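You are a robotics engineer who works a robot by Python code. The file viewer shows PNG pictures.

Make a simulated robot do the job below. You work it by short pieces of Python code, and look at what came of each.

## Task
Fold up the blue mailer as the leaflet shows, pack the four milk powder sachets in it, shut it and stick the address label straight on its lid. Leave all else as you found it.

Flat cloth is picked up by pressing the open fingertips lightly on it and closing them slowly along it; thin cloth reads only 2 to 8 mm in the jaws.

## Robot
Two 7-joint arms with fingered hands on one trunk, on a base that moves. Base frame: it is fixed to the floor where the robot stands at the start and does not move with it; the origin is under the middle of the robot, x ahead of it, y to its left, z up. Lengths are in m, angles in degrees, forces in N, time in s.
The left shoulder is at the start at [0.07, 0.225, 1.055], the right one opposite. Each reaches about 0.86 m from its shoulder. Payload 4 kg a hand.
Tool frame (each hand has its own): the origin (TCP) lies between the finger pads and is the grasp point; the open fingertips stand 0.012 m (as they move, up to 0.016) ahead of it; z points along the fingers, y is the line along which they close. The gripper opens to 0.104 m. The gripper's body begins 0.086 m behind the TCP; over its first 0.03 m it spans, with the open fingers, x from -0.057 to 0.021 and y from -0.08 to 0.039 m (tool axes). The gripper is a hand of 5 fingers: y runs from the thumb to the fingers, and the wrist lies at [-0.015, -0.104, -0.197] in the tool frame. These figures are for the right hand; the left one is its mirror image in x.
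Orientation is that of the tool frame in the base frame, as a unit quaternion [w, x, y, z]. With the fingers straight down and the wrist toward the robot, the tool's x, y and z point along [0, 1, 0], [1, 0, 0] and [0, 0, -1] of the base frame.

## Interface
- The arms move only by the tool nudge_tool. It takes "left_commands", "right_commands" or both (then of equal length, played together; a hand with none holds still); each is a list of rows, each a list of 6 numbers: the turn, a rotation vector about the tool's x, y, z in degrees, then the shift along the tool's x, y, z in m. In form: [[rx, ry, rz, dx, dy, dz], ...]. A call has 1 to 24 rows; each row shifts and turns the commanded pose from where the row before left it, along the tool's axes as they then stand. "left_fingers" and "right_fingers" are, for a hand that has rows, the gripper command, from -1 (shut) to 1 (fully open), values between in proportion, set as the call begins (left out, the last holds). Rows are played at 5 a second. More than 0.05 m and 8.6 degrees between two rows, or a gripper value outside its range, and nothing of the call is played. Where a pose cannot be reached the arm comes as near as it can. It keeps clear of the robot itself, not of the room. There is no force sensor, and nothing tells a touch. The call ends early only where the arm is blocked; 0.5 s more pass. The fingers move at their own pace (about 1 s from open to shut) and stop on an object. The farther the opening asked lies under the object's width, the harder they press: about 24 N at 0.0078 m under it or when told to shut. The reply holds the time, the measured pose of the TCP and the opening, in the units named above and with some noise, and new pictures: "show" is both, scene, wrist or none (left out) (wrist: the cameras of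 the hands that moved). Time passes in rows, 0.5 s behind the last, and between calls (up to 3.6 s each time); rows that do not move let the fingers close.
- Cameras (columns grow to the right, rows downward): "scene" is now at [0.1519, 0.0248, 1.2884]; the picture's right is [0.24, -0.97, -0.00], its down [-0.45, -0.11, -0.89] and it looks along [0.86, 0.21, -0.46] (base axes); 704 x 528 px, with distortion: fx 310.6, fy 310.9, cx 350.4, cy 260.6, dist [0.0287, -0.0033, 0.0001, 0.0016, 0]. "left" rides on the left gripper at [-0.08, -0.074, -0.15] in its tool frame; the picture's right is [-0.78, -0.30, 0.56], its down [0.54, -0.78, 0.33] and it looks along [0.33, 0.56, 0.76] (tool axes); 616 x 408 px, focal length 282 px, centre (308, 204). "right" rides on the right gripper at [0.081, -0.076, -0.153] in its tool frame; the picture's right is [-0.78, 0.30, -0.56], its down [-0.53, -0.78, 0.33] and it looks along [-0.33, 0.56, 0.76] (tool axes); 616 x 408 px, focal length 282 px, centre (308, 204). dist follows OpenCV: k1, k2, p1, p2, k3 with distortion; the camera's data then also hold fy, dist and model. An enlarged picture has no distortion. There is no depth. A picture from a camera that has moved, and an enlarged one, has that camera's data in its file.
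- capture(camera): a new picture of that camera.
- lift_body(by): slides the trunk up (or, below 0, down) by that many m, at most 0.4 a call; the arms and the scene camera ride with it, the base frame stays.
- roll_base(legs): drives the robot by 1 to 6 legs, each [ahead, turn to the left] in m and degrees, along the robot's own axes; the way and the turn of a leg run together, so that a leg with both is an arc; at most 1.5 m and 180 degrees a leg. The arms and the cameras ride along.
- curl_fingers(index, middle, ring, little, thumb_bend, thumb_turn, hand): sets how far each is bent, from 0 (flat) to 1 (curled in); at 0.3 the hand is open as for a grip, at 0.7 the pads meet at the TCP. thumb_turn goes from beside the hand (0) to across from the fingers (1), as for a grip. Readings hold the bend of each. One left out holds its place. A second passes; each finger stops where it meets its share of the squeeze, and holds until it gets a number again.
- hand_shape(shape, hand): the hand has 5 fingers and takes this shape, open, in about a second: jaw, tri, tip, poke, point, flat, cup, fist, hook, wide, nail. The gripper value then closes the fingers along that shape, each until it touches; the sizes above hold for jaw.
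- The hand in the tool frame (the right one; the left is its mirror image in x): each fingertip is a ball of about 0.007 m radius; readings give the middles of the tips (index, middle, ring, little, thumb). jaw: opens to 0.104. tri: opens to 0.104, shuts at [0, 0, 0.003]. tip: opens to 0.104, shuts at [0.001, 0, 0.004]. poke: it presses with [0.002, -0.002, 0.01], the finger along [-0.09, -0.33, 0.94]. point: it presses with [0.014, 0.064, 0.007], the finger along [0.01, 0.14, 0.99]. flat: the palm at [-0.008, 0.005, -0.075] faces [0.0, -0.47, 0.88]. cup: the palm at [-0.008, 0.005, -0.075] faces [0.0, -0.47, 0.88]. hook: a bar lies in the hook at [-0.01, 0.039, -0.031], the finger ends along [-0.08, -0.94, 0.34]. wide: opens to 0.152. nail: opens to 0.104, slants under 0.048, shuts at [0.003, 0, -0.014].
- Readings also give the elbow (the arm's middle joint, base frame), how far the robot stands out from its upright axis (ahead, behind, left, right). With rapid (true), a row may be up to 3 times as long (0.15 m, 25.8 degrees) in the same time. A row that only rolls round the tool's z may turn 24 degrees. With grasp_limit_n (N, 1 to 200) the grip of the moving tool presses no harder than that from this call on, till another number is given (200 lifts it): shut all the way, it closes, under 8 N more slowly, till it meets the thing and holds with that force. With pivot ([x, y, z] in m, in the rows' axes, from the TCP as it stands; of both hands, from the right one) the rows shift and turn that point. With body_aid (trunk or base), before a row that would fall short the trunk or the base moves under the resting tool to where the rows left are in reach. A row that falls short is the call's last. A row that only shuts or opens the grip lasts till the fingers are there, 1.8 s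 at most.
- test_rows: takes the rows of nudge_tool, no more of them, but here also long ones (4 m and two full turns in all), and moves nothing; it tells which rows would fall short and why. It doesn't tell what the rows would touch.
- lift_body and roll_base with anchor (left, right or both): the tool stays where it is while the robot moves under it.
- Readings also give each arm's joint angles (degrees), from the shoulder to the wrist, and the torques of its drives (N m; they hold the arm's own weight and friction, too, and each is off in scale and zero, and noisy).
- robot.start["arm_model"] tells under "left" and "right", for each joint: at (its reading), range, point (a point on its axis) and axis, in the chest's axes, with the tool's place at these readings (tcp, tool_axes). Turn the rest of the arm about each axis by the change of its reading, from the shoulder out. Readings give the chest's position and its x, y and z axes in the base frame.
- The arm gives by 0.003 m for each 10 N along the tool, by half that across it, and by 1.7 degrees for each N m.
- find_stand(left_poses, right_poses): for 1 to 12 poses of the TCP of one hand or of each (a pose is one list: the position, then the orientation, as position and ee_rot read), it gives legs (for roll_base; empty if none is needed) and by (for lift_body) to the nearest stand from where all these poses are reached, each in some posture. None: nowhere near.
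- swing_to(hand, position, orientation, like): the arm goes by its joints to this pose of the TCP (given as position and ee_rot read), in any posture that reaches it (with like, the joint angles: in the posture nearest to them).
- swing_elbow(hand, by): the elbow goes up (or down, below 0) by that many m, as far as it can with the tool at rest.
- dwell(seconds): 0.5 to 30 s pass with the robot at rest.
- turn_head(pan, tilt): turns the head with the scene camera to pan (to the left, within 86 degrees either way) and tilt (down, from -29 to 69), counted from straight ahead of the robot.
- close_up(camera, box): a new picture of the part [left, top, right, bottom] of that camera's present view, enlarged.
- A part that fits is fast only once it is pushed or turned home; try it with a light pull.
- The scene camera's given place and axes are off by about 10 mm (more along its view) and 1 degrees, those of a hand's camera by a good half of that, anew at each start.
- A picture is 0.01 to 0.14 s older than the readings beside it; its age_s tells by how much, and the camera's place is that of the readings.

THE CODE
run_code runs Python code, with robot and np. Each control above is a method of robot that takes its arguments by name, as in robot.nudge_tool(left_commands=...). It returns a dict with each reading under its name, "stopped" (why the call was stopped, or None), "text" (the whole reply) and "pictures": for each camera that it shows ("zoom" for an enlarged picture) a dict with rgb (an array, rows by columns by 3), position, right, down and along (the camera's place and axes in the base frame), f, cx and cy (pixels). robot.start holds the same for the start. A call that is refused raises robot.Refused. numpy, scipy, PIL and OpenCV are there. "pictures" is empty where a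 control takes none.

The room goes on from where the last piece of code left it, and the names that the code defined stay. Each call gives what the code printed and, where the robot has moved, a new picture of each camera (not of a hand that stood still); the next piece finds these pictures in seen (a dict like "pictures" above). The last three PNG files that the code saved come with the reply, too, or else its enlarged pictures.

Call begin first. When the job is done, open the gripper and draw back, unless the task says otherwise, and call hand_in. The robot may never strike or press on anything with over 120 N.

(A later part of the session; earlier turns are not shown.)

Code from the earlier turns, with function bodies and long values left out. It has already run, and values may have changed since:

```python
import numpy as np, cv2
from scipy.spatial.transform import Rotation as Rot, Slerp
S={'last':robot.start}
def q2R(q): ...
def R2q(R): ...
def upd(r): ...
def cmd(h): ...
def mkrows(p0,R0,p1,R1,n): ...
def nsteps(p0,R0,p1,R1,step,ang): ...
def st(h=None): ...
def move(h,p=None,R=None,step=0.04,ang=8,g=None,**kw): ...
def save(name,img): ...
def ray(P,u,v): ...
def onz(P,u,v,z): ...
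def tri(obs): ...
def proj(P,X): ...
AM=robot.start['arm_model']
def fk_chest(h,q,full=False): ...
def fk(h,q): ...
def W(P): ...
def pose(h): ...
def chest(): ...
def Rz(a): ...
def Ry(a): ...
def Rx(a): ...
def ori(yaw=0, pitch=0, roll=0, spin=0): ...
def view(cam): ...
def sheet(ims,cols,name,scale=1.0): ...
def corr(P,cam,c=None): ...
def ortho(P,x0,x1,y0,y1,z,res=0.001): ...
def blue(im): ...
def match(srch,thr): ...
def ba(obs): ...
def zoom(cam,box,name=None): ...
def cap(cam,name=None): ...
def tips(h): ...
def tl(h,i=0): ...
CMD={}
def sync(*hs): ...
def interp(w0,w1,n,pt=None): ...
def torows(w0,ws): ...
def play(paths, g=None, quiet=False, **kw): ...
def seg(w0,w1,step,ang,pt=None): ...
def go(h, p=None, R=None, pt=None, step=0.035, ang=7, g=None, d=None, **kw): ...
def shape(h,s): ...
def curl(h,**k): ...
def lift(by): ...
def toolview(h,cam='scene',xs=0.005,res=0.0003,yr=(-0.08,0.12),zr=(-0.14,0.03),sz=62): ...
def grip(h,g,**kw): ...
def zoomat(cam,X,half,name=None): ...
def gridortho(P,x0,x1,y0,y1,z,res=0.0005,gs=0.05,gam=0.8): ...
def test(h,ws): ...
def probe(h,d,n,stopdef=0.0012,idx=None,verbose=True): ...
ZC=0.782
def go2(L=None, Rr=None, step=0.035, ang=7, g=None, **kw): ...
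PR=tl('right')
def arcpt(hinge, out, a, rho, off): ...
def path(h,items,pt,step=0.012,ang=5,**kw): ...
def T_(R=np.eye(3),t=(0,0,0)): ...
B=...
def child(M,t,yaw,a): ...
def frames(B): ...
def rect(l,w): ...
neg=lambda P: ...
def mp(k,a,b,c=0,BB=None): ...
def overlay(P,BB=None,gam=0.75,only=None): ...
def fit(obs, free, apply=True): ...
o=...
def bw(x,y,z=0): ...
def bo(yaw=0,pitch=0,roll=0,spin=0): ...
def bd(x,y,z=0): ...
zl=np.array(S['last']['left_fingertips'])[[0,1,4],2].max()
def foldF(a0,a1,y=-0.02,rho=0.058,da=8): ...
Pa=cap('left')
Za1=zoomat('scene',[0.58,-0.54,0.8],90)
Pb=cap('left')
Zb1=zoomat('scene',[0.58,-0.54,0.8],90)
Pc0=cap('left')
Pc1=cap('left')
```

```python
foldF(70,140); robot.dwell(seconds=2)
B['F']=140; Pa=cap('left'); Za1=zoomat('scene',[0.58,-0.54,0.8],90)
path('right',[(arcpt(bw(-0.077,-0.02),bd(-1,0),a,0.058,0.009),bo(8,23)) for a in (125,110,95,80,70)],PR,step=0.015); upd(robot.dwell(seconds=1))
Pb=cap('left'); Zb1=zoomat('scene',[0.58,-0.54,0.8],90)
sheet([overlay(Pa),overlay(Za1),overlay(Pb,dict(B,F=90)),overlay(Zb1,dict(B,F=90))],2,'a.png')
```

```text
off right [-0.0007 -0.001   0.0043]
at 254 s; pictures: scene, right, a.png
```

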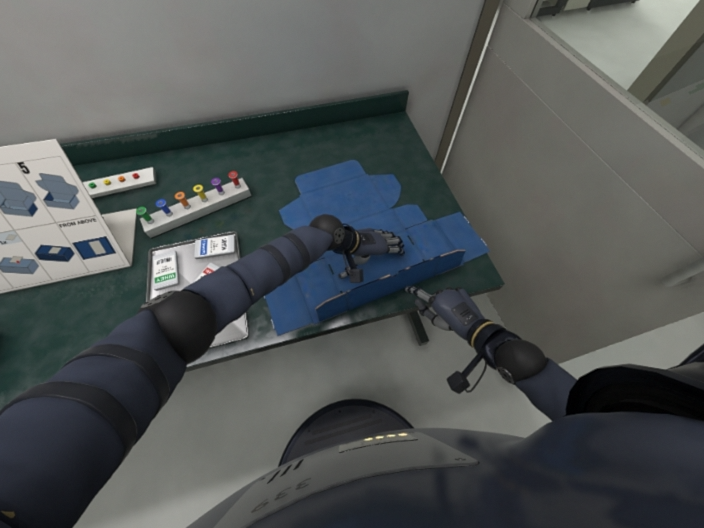

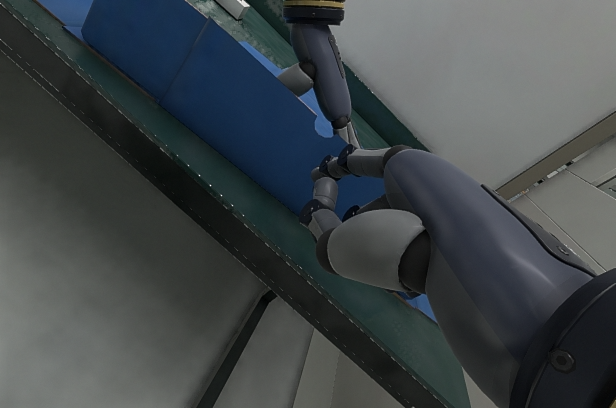

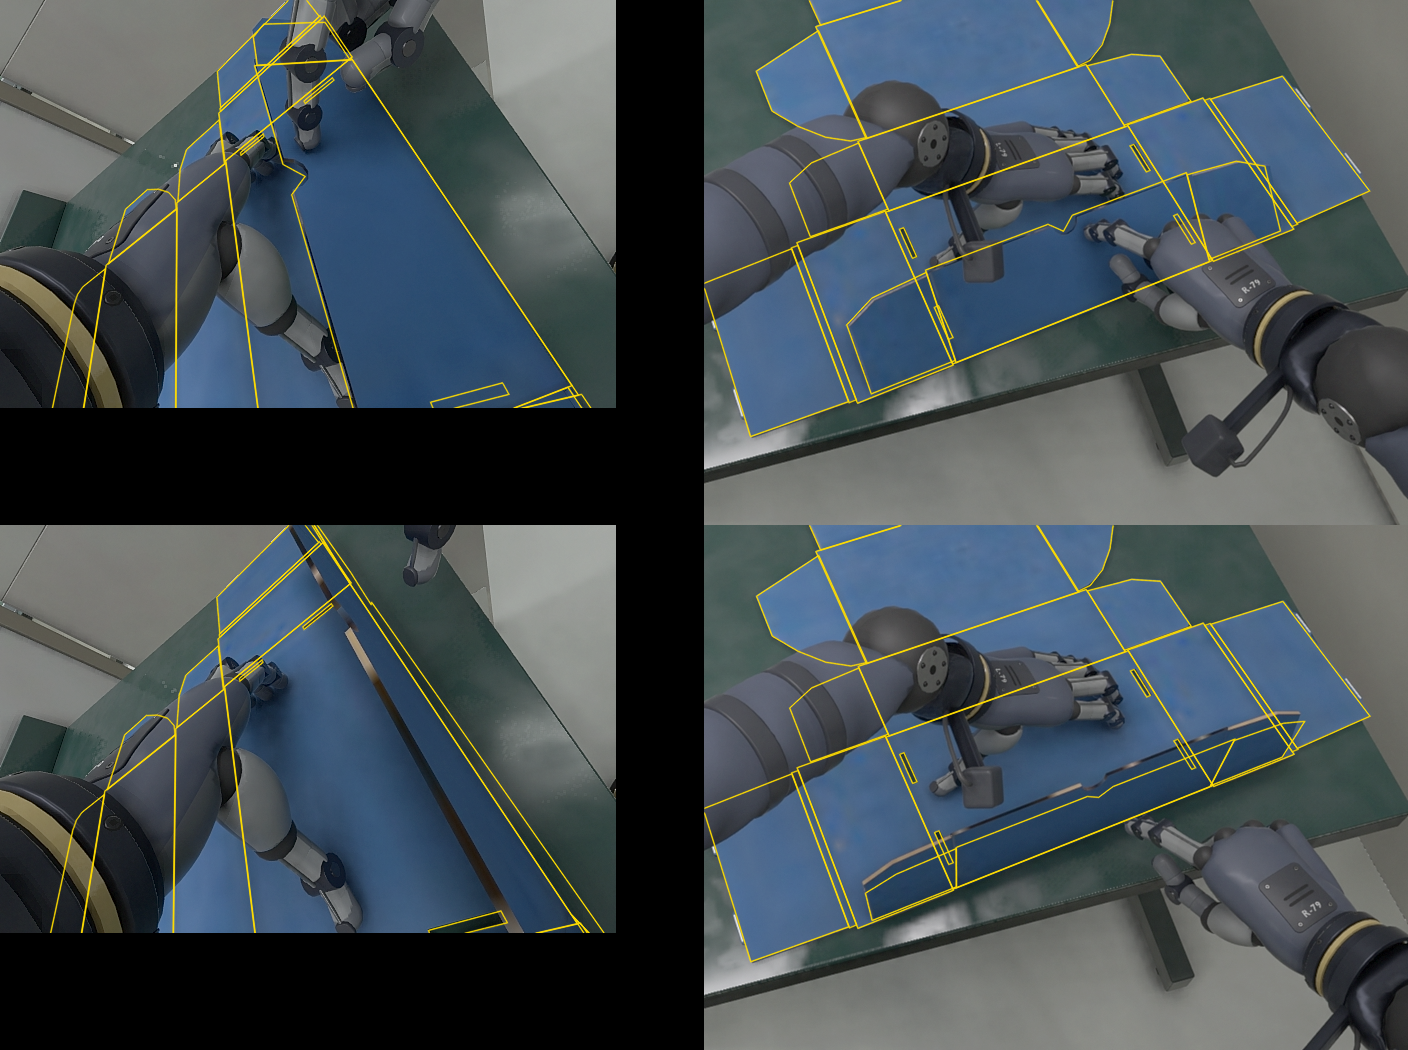

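```python
B['F']=96
go2(dict(d=[0,0,0.13]),dict(d=[-0.02,-0.12,0.10])); shape('left','jaw'); lift(-0.05)
go('left',bw(-0.072,0.035,0.13),bo(0),g=0.0); 
go('right',[0.50,-0.80,0.95],ori(20,10))
P=cap('left','a.png')
for r_,z_ in [(0.1,0.78),(0.15,0.78),(0.2,0.78)]:
    c=chest()[0]; X=np.array([[c[0]+r_*np.cos(a),c[1]+r_*np.sin(a),z_] for a in np.linspace(0,6.28,40)])
    X=X[(X-P['position'])@P['along']>0.05]; print(r_,proj(P,X)[::5].round().tolist() if len(X) else None)
st()
```

```text
0.1 [[312.0, 749.0], [244.0, 787.0], [221.0, 971.0], [270.0, 1319.0], [433.0, 1752.0], [597.0, 1732.0], [538.0, 1201.0], [399.0, 845.0]]
0.15 [[301.0, 639.0], [212.0, 697.0], [176.0, 932.0], [228.0, 1454.0], [522.0, 2443.0], [915.0, 2561.0], [681.0, 1294.0], [422.0, 744.0]]
0.2 [[291.0, 550.0], [187.0, 628.0], [138.0, 899.0], [182.0, 1600.0], [1235.0, 2358.0], [567.0, 817.0], [322.0, 557.0]]
left p [ 0.5412 -0.5181  0.9124] x [-0.14  0.99 -0.  ] y [ 0.99  0.14 -0.  ] z [-0. -0. -1.] w 0.0513 q [56.3, -9.1, -88.6, 93.7, 20.1, -107.2, 99.6]
right p [ 0.5011 -0.8007  0.95  ] x [-0.34  0.94 -0.  ] y [0.93 0.33 0.17] z [ 0.17  0.06 -0.98] w 0.0957 q [-51.0, 52.7, 44.8, 121.8, 81.1, -47.2, -22.8]
at 262 s; pictures: scene, right, left, a.png
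```

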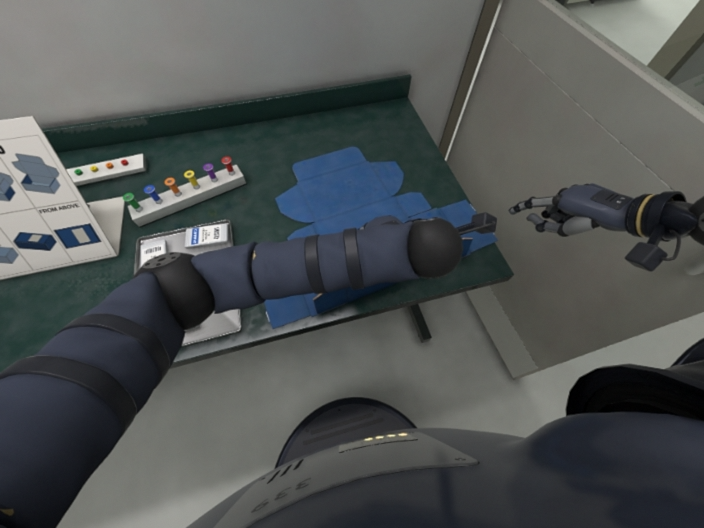

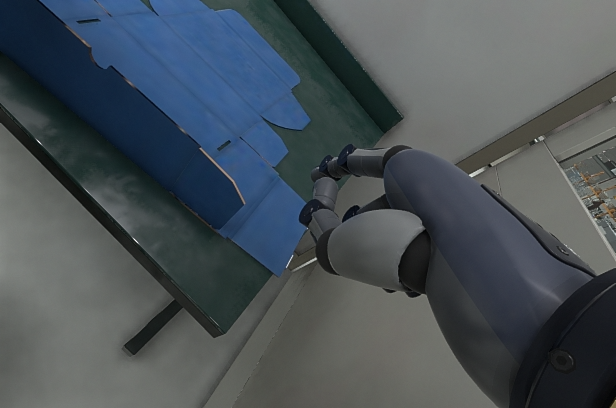

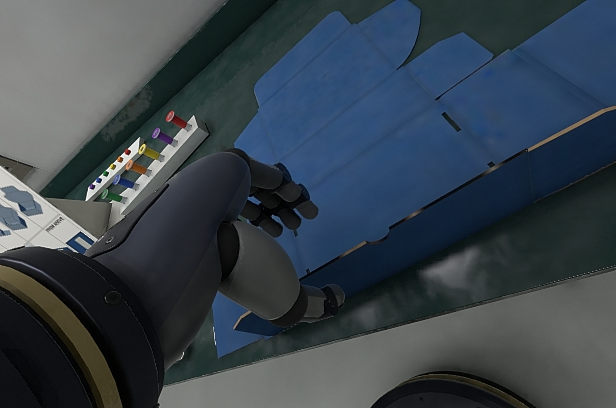

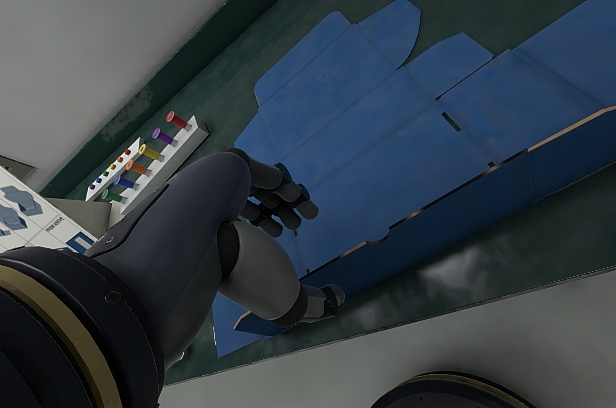

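```python
go('left',bw(-0.074,0.035,0.055),step=0.02)
grip('left',-1,grasp_limit_n=24); print(S['last']['left_width'],S['last']['left_fingertips'])
go('left',d=[0,0,0.002])
def carry(h,x,y,rot,step=0.012,ang=4):
    p,R=CMD[h]; c=np.array([B['x'],B['y'],p[2]]); pt=R.T@(c-p)
    ok=go(h,[x,y,p[2]],Rz(rot-B['rot'])@R,pt=pt,step=step,ang=ang); B.update(x=x,y=y,rot=rot); return ok
carry('left',0.65,-0.55,-37); st('left')
Z=zoomat('scene',[0.68,-0.56,0.8],135); save('a.png',overlay(Z))
```

```text
0.0 [[-0.0062, 0.0053, 0.0033], [0.0108, 0.0051, 0.0045], [0.0287, 0.0047, 0.0005], [0.043, 0.0043, -0.0121], [-0.0001, -0.0081, 0.0028]]
left p [ 0.6127 -0.4779  0.8387] x [ 0.6  0.8 -0. ] y [ 0.8 -0.6  0. ] z [ 0. -0. -1.] w 0.0 q [59.7, 10.2, -93.8, 90.9, 28.7, -58.8, 58.0]
at 269 s; pictures: scene, left, a.png
```

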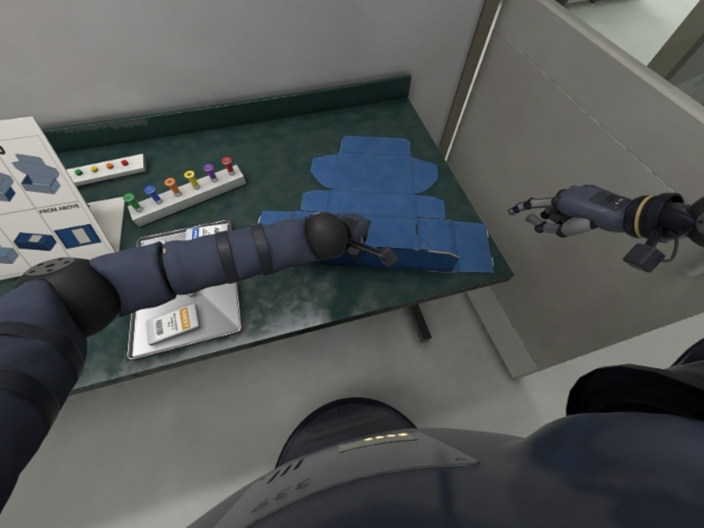

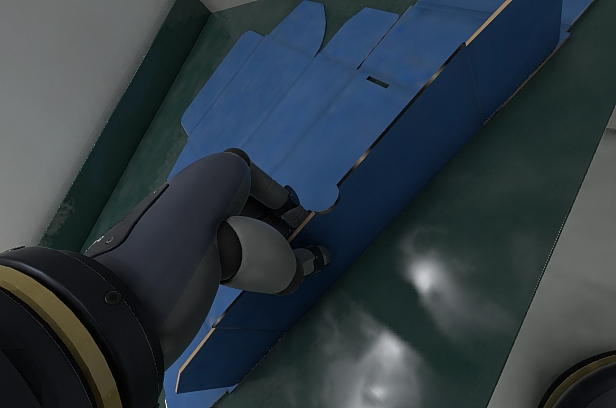

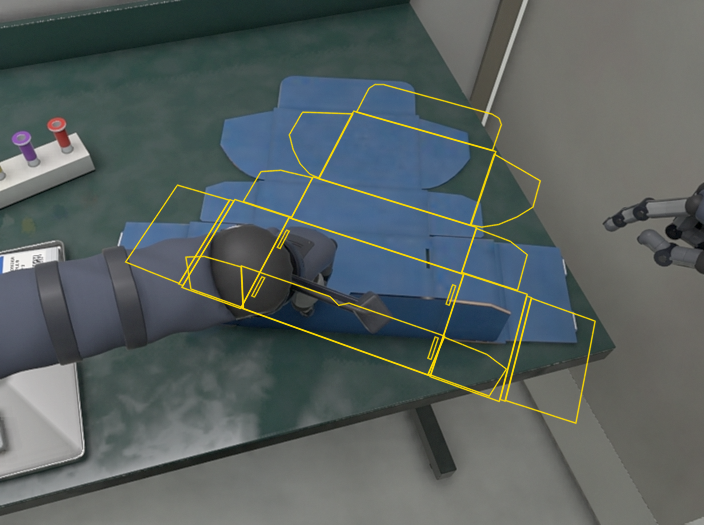

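```python
fit([(Z,'iR',0.079,-0.071,577,343),(Z,'iR',0.079,0.071,562,246),(Z,'wL',0.072,-0.116,224,120),(Z,'wR',0.072,0.116,468,127),(Z,'iL',0.079,-0.071,127,222)],['x','y','rot'])
print(mp('iL',0.082,0.071),mp('iL',0.082,-0.071),S['last']['left_fingertips'])
save('a.png',gridortho(overlay and dict(Z,rgb=overlay(Z,gam=1)),0.45,1.15,-0.9,-0.1,ZC,0.001))
```

```text
{'x': 0.6725, 'y': -0.539, 'rot': -18.4405} res mm [ 1.1 -3.6 -2.9 -1.   2.1 -0.4 -1.4  7.7  1.1 -0.3]
[ 0.6971 -0.241   0.782 ] [ 0.8318 -0.2859  0.782 ] [[-0.0035, 0.0091, 0.0039], [0.0121, 0.0032, 0.004], [0.0269, 0.0003, -0.0011], [0.0418, 0.0005, -0.0123], [-0.0013, -0.0052, 0.0032]]
at 269 s; pictures: a.png
```

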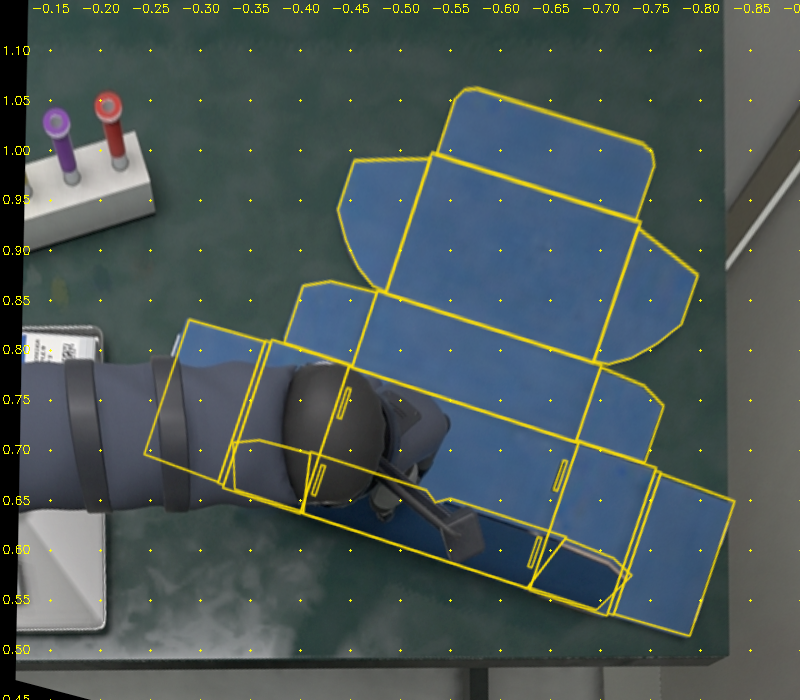

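```python
ims=[]
carry('left',0.668,-0.535,-53); Z=zoomat('scene',[0.66,-0.58,0.8],150); ims.append(overlay(Z)); st('left')
carry('left',0.655,-0.52,-88); Z=zoomat('scene',[0.66,-0.58,0.8],150); ims.append(overlay(Z)); st('left')
sheet(ims,2,'a.png')
```

```text
left p [ 0.6536 -0.4507  0.8383] x [ 0.95  0.31 -0.  ] y [ 0.31 -0.95 -0.  ] z [-0. -0. -1.] w 0.0 q [71.1, 13.2, -102.5, 77.1, 78.4, -33.2, -5.3]
left p [ 0.6898 -0.4429  0.8393] x [ 0.96 -0.29 -0.  ] y [-0.29 -0.96  0.  ] z [-0.  0. -1.] w 0.0 q [66.8, 0.9, -87.8, 42.8, 110.3, -61.4, -77.5]
at 274 s; pictures: scene, left, a.png
```

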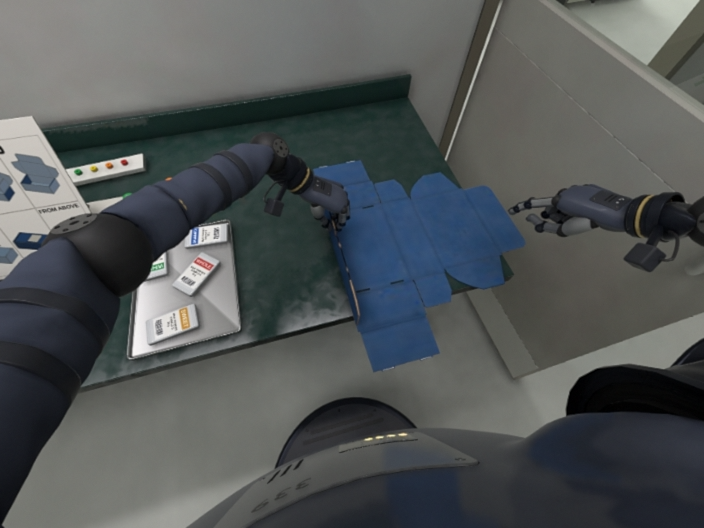

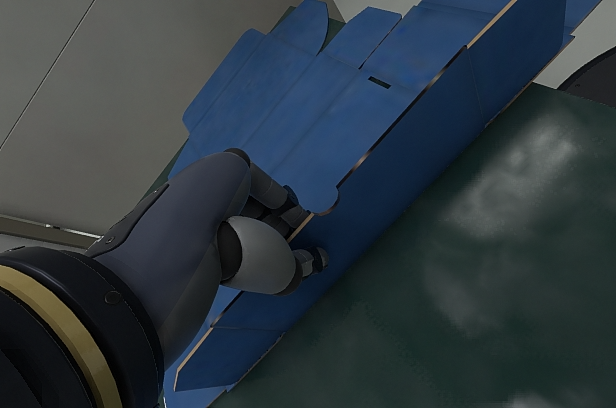

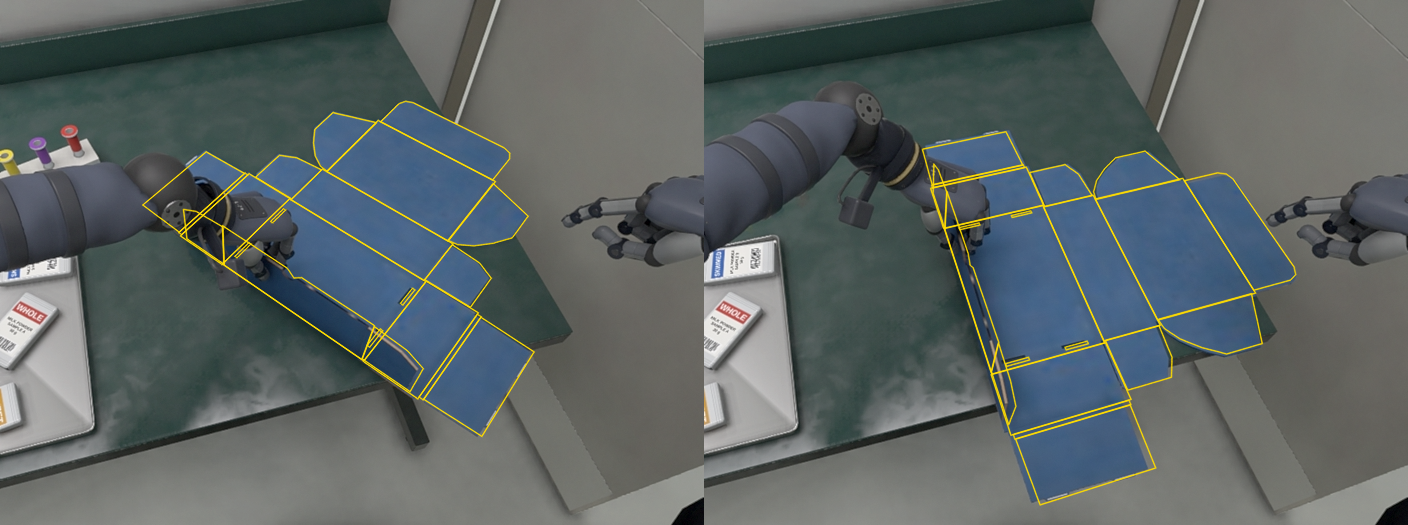

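```python
grip('left',-0.1); go('left',d=[0,0,0.08]); go('left',[0.58,-0.22,0.98],ori(-40,5))
Z=zoomat('scene',[0.66,-0.58,0.8],150); save('a.png',Z['rgb']); save('b.png',overlay(Z))
shape('right','jaw')
```

```text
at 280 s; pictures: scene, left, a.png, b.png
```

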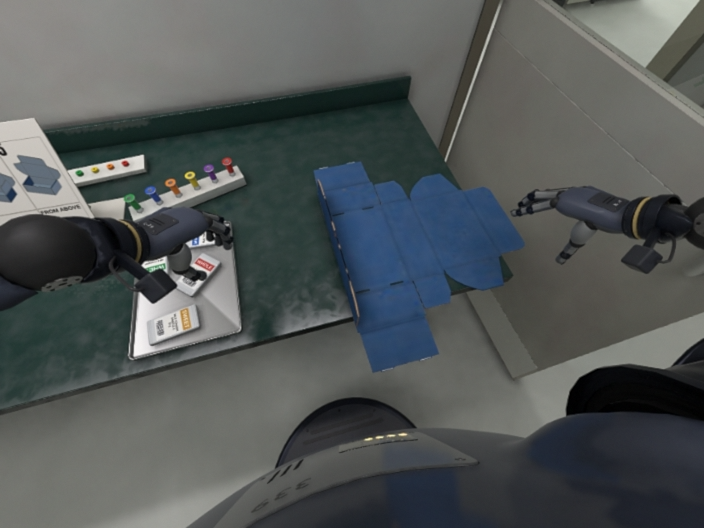

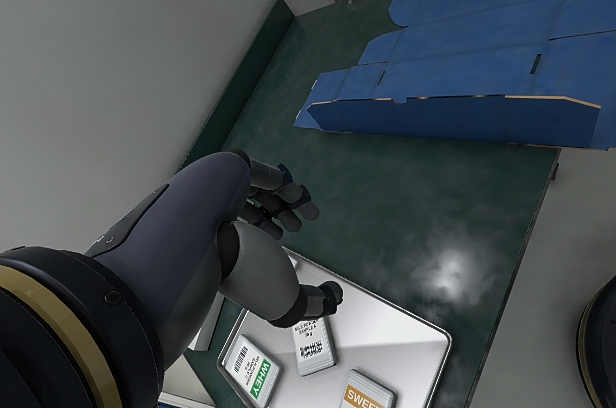

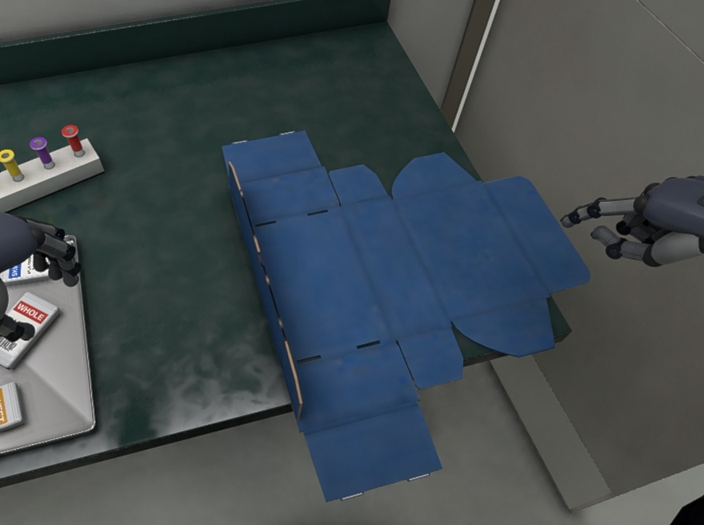

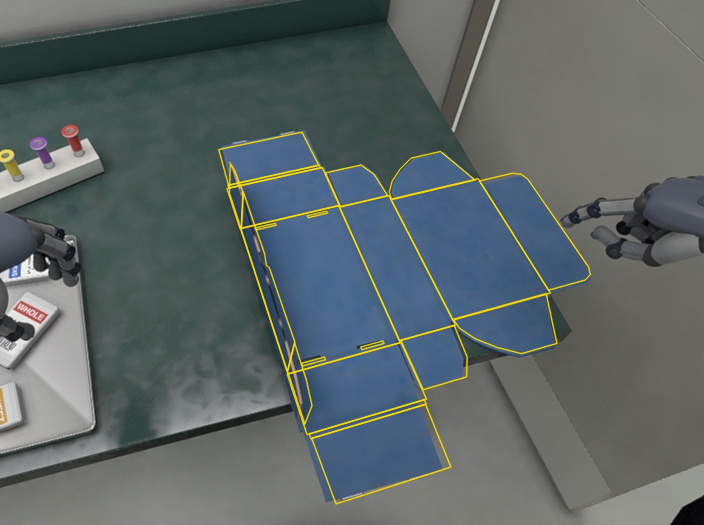

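```python
def slots(P,**k):
    m=dict(LF=(-0.0405,0.114),LB=(0.0405,0.114),RF=(-0.0405,-0.114),RB=(0.0405,-0.114))
    return [(P,'base',*m[n],*uv) for n,uv in k.items()]
fit(slots(Z,LF=(266,223),LB=(317,213),RB=(368,345))+[(Z,'iR',0.079,-0.071,326,501),(Z,'iR',0.079,0.071,441,469),(Z,'iL',0.079,-0.071,304,131)],['x','y','rot'])
fit([(Z,'eFR',0.072,-0.062,301,417),(Z,'eFL',0.072,0.062,231,162)],['F'])
gp=bw(-0.076,-0.02,0.055); R=bo(180)
w=[(gp+[0,0,0.09],R),(gp,R)]
c=np.array([B['x'],B['y'],gp[2]])
for (x,y,a) in [(0.70,-0.52,-35),(0.74,-0.53,-70),(0.76,-0.54,-105)]:
    w.append((np.array([x,y,gp[2]])+Rz(a)@(gp-c),Rz(a)@R))
print(test('right',w))
go('right',gp+[0,0,0.09],R,g=0.0); st('right')
```

```text
{'x': 0.6579, 'y': -0.5176, 'rot': -89.6039} res mm [-1.4  1.3  0.3 -0.2 -0.6 -0.5 -0.7  0.8  1.2 -0.8  1.1 -0.7]
{'F': 92.8608} res mm [ -0.3 -15.   -3.4  -0.6]
every row is in reach
right fingertips at the last pose, as now bent (base frame): [[0.992, -0.351, 0.834], [0.988, -0.368, 0.833], [0.983, -0.383, 0.835], [0.982, -0.399, 0.852], [0.876, -0.35, 0.834]]
right p [ 0.639  -0.4407  0.9258] x [-1.   -0.01 -0.  ] y [-0.01  1.   -0.  ] z [ 0. -0. -1.] w 0.0509 q [43.2, 28.2, -44.0, 92.9, 76.1, -81.3, -46.9]
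at 283 s; pictures: scene, right
```

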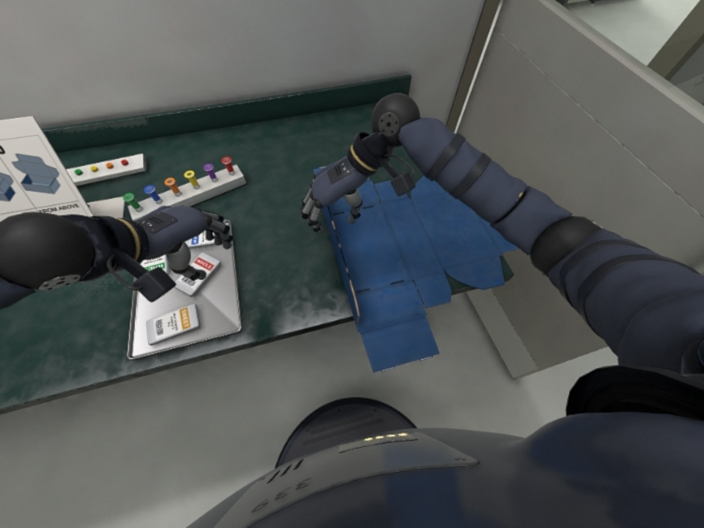

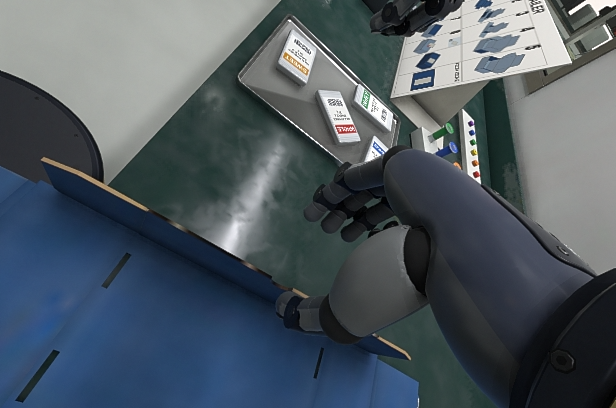

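```python
go('right',gp,R,step=0.02); grip('right',-1,grasp_limit_n=24); go('right',d=[0,0,0.002])
ims=[]
carry('right',0.71,-0.53,-125); Z=zoomat('scene',[0.66,-0.55,0.8],150); ims.append(overlay(Z))
carry('right',0.745,-0.54,-160); Z=zoomat('scene',[0.66,-0.55,0.8],150); ims.append(overlay(Z)); st('right')
sheet(ims,2,'a.png')
```

```text
right p [ 0.8085 -0.4961  0.8398] x [-0.34  0.94  0.  ] y [0.94 0.34 0.  ] z [ 0.  0. -1.] w 0.0001 q [42.0, 15.9, -37.7, 66.2, 31.2, -57.6, 6.4]
at 293 s; pictures: scene, right, a.png
```

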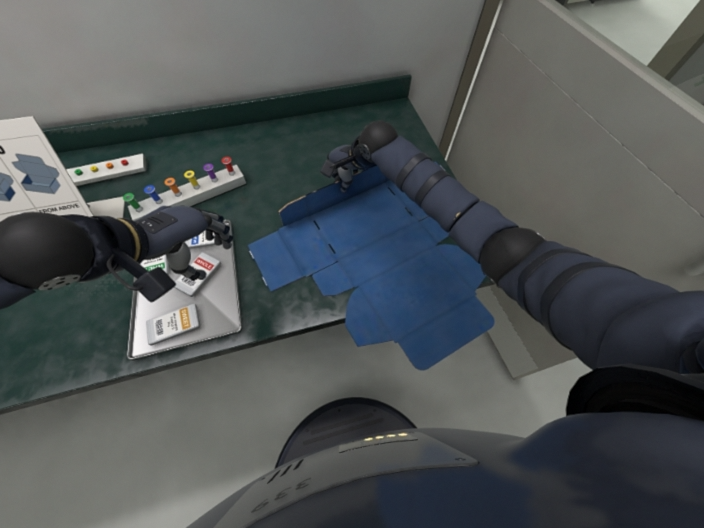

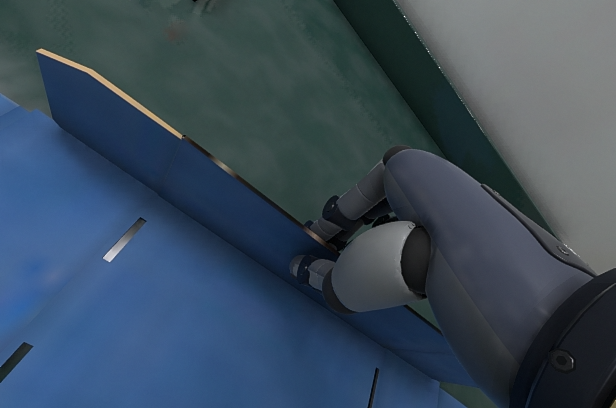

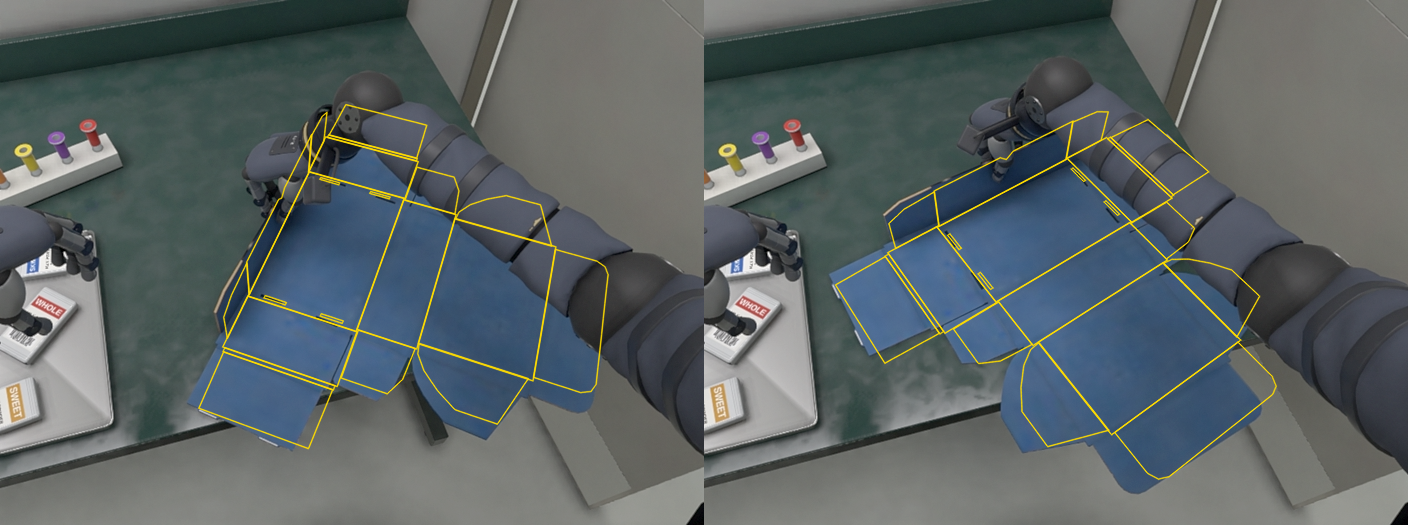

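```python
go('right',d=[0,0,-0.002]); grip('right',-0.1); go('right',d=[0,0,0.09]); 
Pr=cap('right')
go('right',[0.56,-0.82,0.96],ori(15,10))
Z=zoomat('scene',[0.64,-0.56,0.8],145); save('a.png',Z['rgb'])
```

```text
at 299 s; pictures: scene, right, a.png
```

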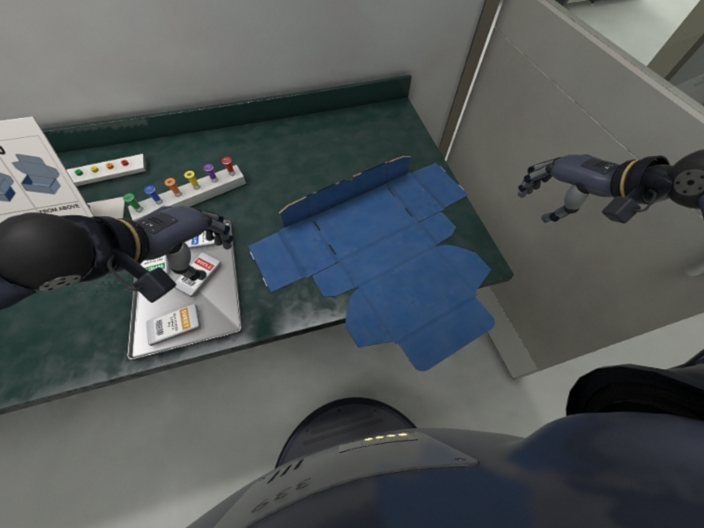

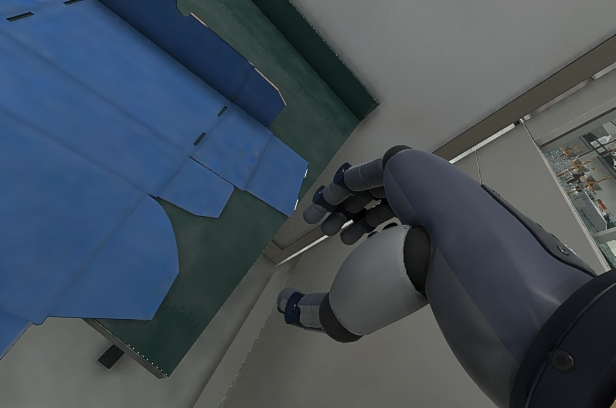

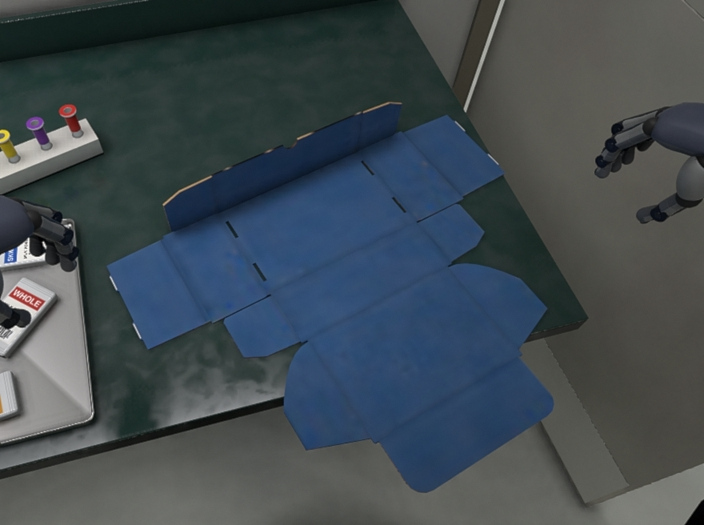

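```python
B['rot']=-163
fit(slots(Z,RF=(232,228),RB=(259,272),LF=(368,169),LB=(398,204))+[(Z,'iR',0.079,-0.071,108,266),(Z,'iR',0.079,0.071,150,349),(Z,'iL',0.079,-0.071,505,174),(Z,'iL',0.079,0.071,447,115)],['x','y','rot'])
fit([(Z,'eFR',0.072,-0.062,164,204),(Z,'eFL',0.072,0.062,402,103),(Z,'F',0.081,-0.011,297,139)],['F'],False)
print(mp('tuck',0,0),mp('tuck',0.075,0),bw(0.077,0))
r=upd(robot.roll_base(legs=[[0.03,0]])); lift(-0.04); print(chest()[0])
shape('left','wide'); upd(robot.dwell(seconds=0.5)); zl=np.array(S['last']['left_fingertips'])[[0,1,4],2].max(); print(zl)
print(test('left',[(bw(-0.005,-0.02,0.12),bo(95)),(bw(-0.005,-0.02,zl),bo(95))]))
save('a.png',overlay(Z)); st()
```

```text
{'x': 0.7379, 'y': -0.5365, 'rot': -164.6524} res mm [ 0.5  1.8  1.3 -0.3 -0.5 -1.6  1.6  1.3 -1.5 -0.8 -2.   0.4  1.  -1.2 -0.2 -0.5]
{'F': 90.4593} res mm [-0.8  1.3  0.1  0.5  0.3 -1.3]
[ 0.4429 -0.6175  0.782 ] [ 0.3705 -0.6373  0.782 ] [ 0.6637 -0.5569  0.782 ]
[ 0.1637 -0.3643  1.2157]
-0.0127
every row is in reach
left fingertips at the last pose, as now bent (base frame): [[0.867, -0.426, 0.784], [0.882, -0.417, 0.782], [0.896, -0.408, 0.786], [0.909, -0.394, 0.806], [0.784, -0.282, 0.783]]
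left p [ 0.61   -0.2196  0.9394] x [0.64 0.77 0.  ] y [ 0.76 -0.64  0.09] z [ 0.07 -0.06 -1.  ] w 0.1518 q [76.0, 63.5, -93.6, 130.4, 48.7, -46.4, 40.4]
right p [ 0.5905 -0.8201  0.9196] x [-0.26  0.97 -0.  ] y [0.95 0.25 0.17] z [ 0.17  0.04 -0.98] w 0.0466 q [-34.7, 57.6, 34.6, 114.4, 74.5, -50.4, -14.1]
at 303 s; pictures: scene, right, left, a.png
```

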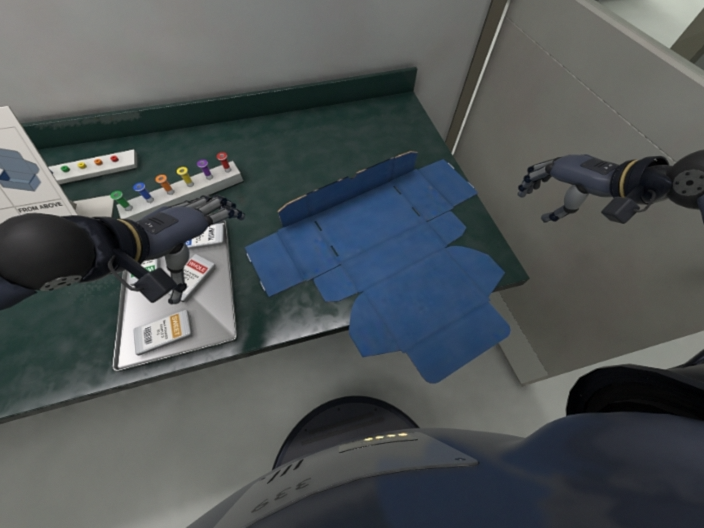

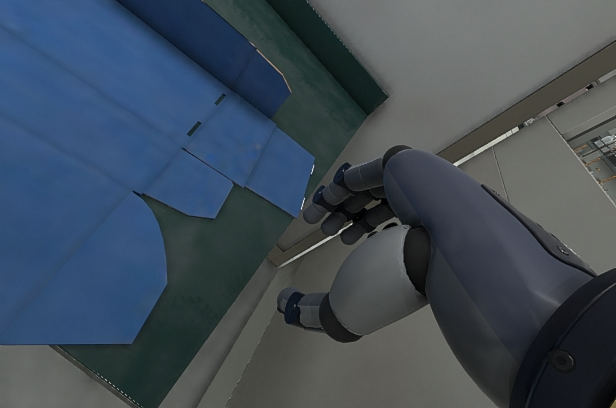

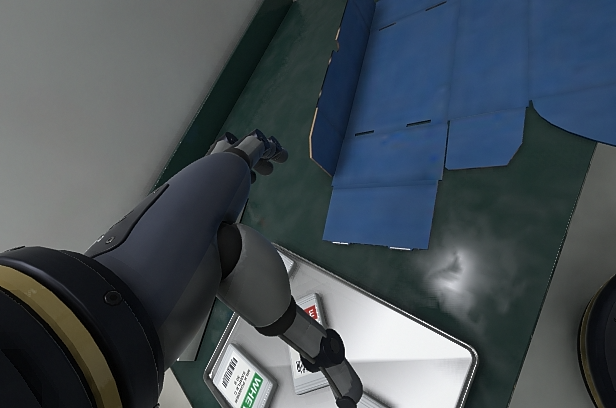

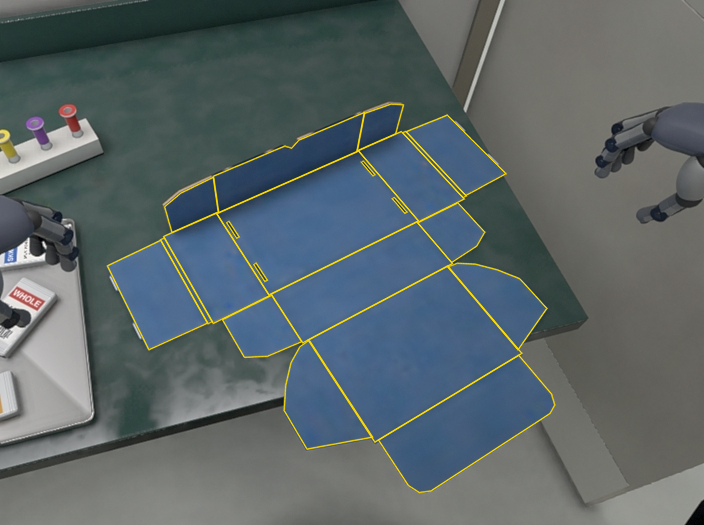

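```python
go('left',bw(0.0,-0.02,0.13),bo(93)); go('left',bw(0.0,-0.02,0.02),step=0.025); go('left',bw(0.0,-0.02,0.0065+zl-0.006),step=0.01,quiet=True); print(tips('left'),CMD['left'][0]-pose('left')[0])
shape('right','point'); upd(robot.dwell(seconds=1)); PR=tl('right'); print(PR)
def tp(h,items,pt): return test(h,[(np.array(p,float)-R@pt,R) for p,R in items])
HK=bw(0.077,0); OUT=bd(1,0)
pre=[([0.44,-0.80,0.90],ori(15,40)),([0.42,-0.80,0.74],ori(15,72)),(bw(0.285,0,-0.042),bo(180,72))]
arc1=[(arcpt(HK,OUT,a,0.205,0.009),bo(180,72-0.7*a)) for a in range(0,61,6)]
sl=[(arcpt(HK,OUT,62,r,0.009),bo(180,28)) for r in (0.16,0.11,0.066)]
print(tp('right',pre+arc1[::3]+sl,PR))
```

```text
[[ 0.7535 -0.5986  0.7902]
 [ 0.7704 -0.5944  0.7909]
 [ 0.7858 -0.5887  0.7925]
 [ 0.8019 -0.577   0.8134]
 [ 0.7072 -0.4383  0.7897]] [-0.0008  0.0011 -0.0046]
[0.0136 0.0617 0.0001]
right hand would fall short: row 2 (row 2: joint 6 at its end (1 is at the shoulder); short by 0.005 m and 1.0 degrees; another posture of the arm reaches the last pose; with body_aid the robot looks for a place from which the rows are in reach)
right fingertips at the last pose, as now bent (base frame): [[0.73, -0.424, 0.836], [0.663, -0.486, 0.855], [0.666, -0.501, 0.858], [0.669, -0.513, 0.861], [0.693, -0.44, 0.845]]
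at 311 s; pictures: scene, right, left
```

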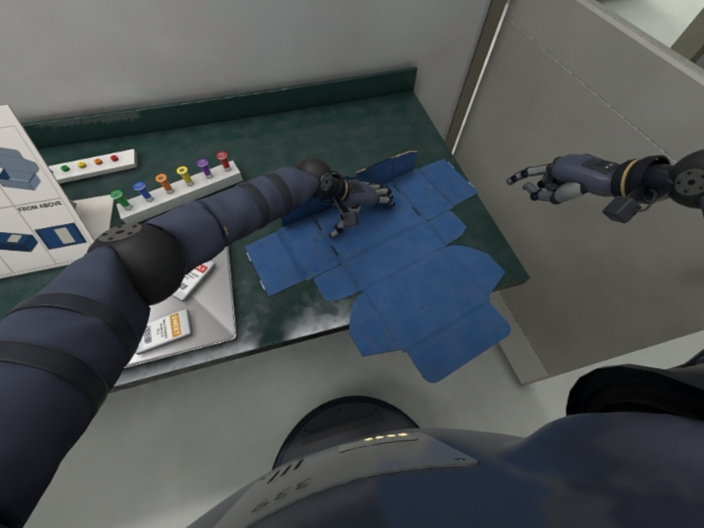

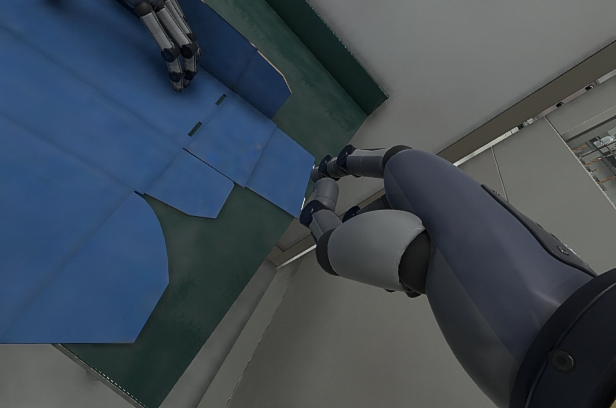

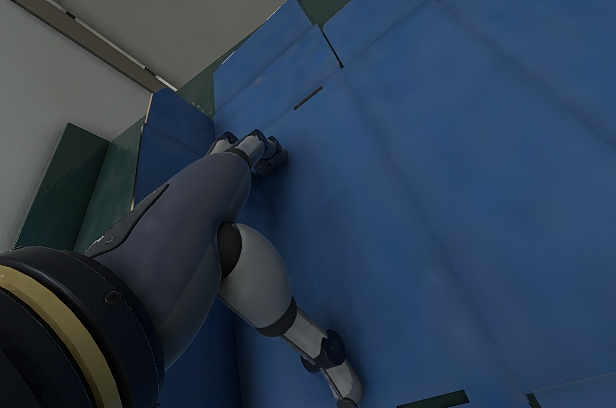

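```python
LIM=np.array(AM['right']['range'])
def ik(h,p,R,q0,it=60,null=None):
    c,C=chest(); p=C.T@(np.array(p)-c); R=C.T@R; q=np.array(q0,float)
    for i in range(it):
        P,Rt,pts,ax=fk_chest(h,q,True); e=np.r_[p-P,0.3*Rot.from_matrix(R@Rt.T).as_rotvec()]
        if np.linalg.norm(e)<2e-4: break
        J=np.vstack([np.cross(ax,P-pts).T,0.3*ax.T]); free=np.ones(7,bool)
        for _ in range(3):
            Jf=J*free; dq=np.degrees(Jf.T@np.linalg.solve(Jf@Jf.T+1e-4*np.eye(6),e)); dq*=min(1,20/max(1e-9,abs(dq).max()))
            bad=((q+dq<LIM[:,0])&(q<=LIM[:,0]+1e-6))|((q+dq>LIM[:,1])&(q>=LIM[:,1]-1e-6))
            if not bad.any(): break
            free&=~bad
        q=np.clip(q+dq,LIM[:,0],LIM[:,1])
    return q,np.linalg.norm(e)
rng=np.random.default_rng(0)
def sols(h,p,R,n=25,show=6):
    o=[]
    for i in range(n):
        q,e=ik(h,p,R,rng.uniform(LIM[:,0]*0.7,LIM[:,1]*0.7))
        if e<1e-3: o.append((min((q-LIM[:,0]).min(),(LIM[:,1]-q).min()),q,fk(h,q)[2][3]))
    o.sort(key=lambda t:-t[0])
    for m,q,el in o[:show]: print('  margin %.0f'%m,q.round(),'elbow',el.round(2))
    return o
for p,R in pre: print(p); sols('right',np.array(p)-R@PR,R,show=4)
for pit in (60,66):
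  for first in [([0.46,-0.78,0.90],ori(0,35)),([0.46,-0.80,0.86],ori(15,25))]:
    print(pit,tp('right',[first,([0.43,-0.80,0.74],ori(15,pit)),(bw(0.285,0,-0.042),bo(180,pit))]+arc1[3::3]+sl,PR)[:150])
```

```text
[0.44, -0.8, 0.9]
  margin 25 [-33.   2.  68. 108. 106. -78. -82.] elbow [ 0.06 -0.62  0.93]
  margin 17 [-49.  10.  55. 108. 122. -60. -90.] elbow [-0.   -0.66  0.99]
  margin 17 [-14.  -3.  84. 108. -88.  98. 102.] elbow [ 0.16 -0.59  0.89]
  margin 17 [-49.  11.  55. 108. 123. -59. -91.] elbow [-0.   -0.67  1.  ]
[0.42, -0.8, 0.74]
[ 0.4631 -0.6119  0.74  ]
  margin 33 [-27.  16.  -7.  57.   2.  82.  11.] elbow [ 0.11 -0.68  0.92]
  margin 33 [-27.  15.  -4.  56.  -1.  82.  12.] elbow [ 0.1  -0.67  0.92]
  margin 33 [-27.  13.  -0.  56.  -5.  82.  14.] elbow [ 0.1  -0.66  0.92]
  margin 33 [-27.  12.   2.  56.  -8.  82.  16.] elbow [ 0.1  -0.66  0.92]
60 every row is in reach
right fingertips at the last pose, as now bent (base frame): [[0.73, -0.424, 0.836], [0.663, -0.486, 0.855], [0.666, -0.501, 0.8
60 every row is in reach
right fingertips at the last pose, as now bent (base frame): [[0.73, -0.424, 0.836], [0.663, -0.486, 0.855], [0.666, -0.501, 0.8
66 every row is in reach
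right fingertips at the last pose, as now bent (base frame): [[0.73, -0.424, 0.836], [0.663, -0.486, 0.854], [0.666, -0.501, 0.8
66 every row is in reach
right fingertips at the last pose, as now bent (base frame): [[0.73, -0.424, 0.836], [0.663, -0.486, 0.855], [0.666, -0.501, 0.8
at 311 s; pictures: scene
```

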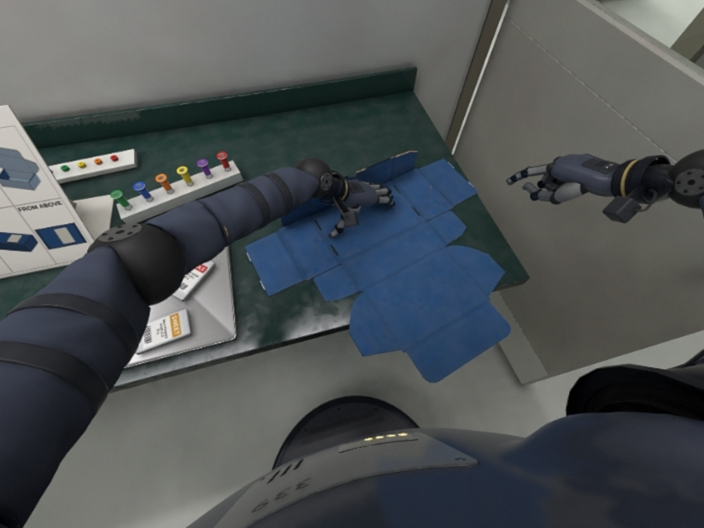

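```python
print(path('right',[([0.46,-0.80,0.86],ori(15,25)),([0.43,-0.80,0.74],ori(15,66)),(bw(0.285,0,-0.042),bo(180,66))],PR,step=0.025,ang=6)); st('right')
print(path('right',[(arcpt(HK,OUT,a,0.205,0.009),bo(180,66-0.6*a)) for a in range(0,37,6)],PR,step=0.012))
B['F']=90.5; B['K']=36
Z=zoomat('scene',[0.64,-0.56,0.8],145); Pl=cap('left'); sheet([overlay(Z),overlay(Pl)],2,'a.png')
```

```text
True
right p [ 0.4417 -0.6311  0.6822] x [-0.27  0.96  0.  ] y [0.39 0.11 0.91] z [ 0.88  0.25 -0.41] w 0.0 q [-26.5, -5.9, 34.3, 65.4, 136.2, -81.5, -144.4]
True
at 320 s; pictures: scene, right, a.png
```

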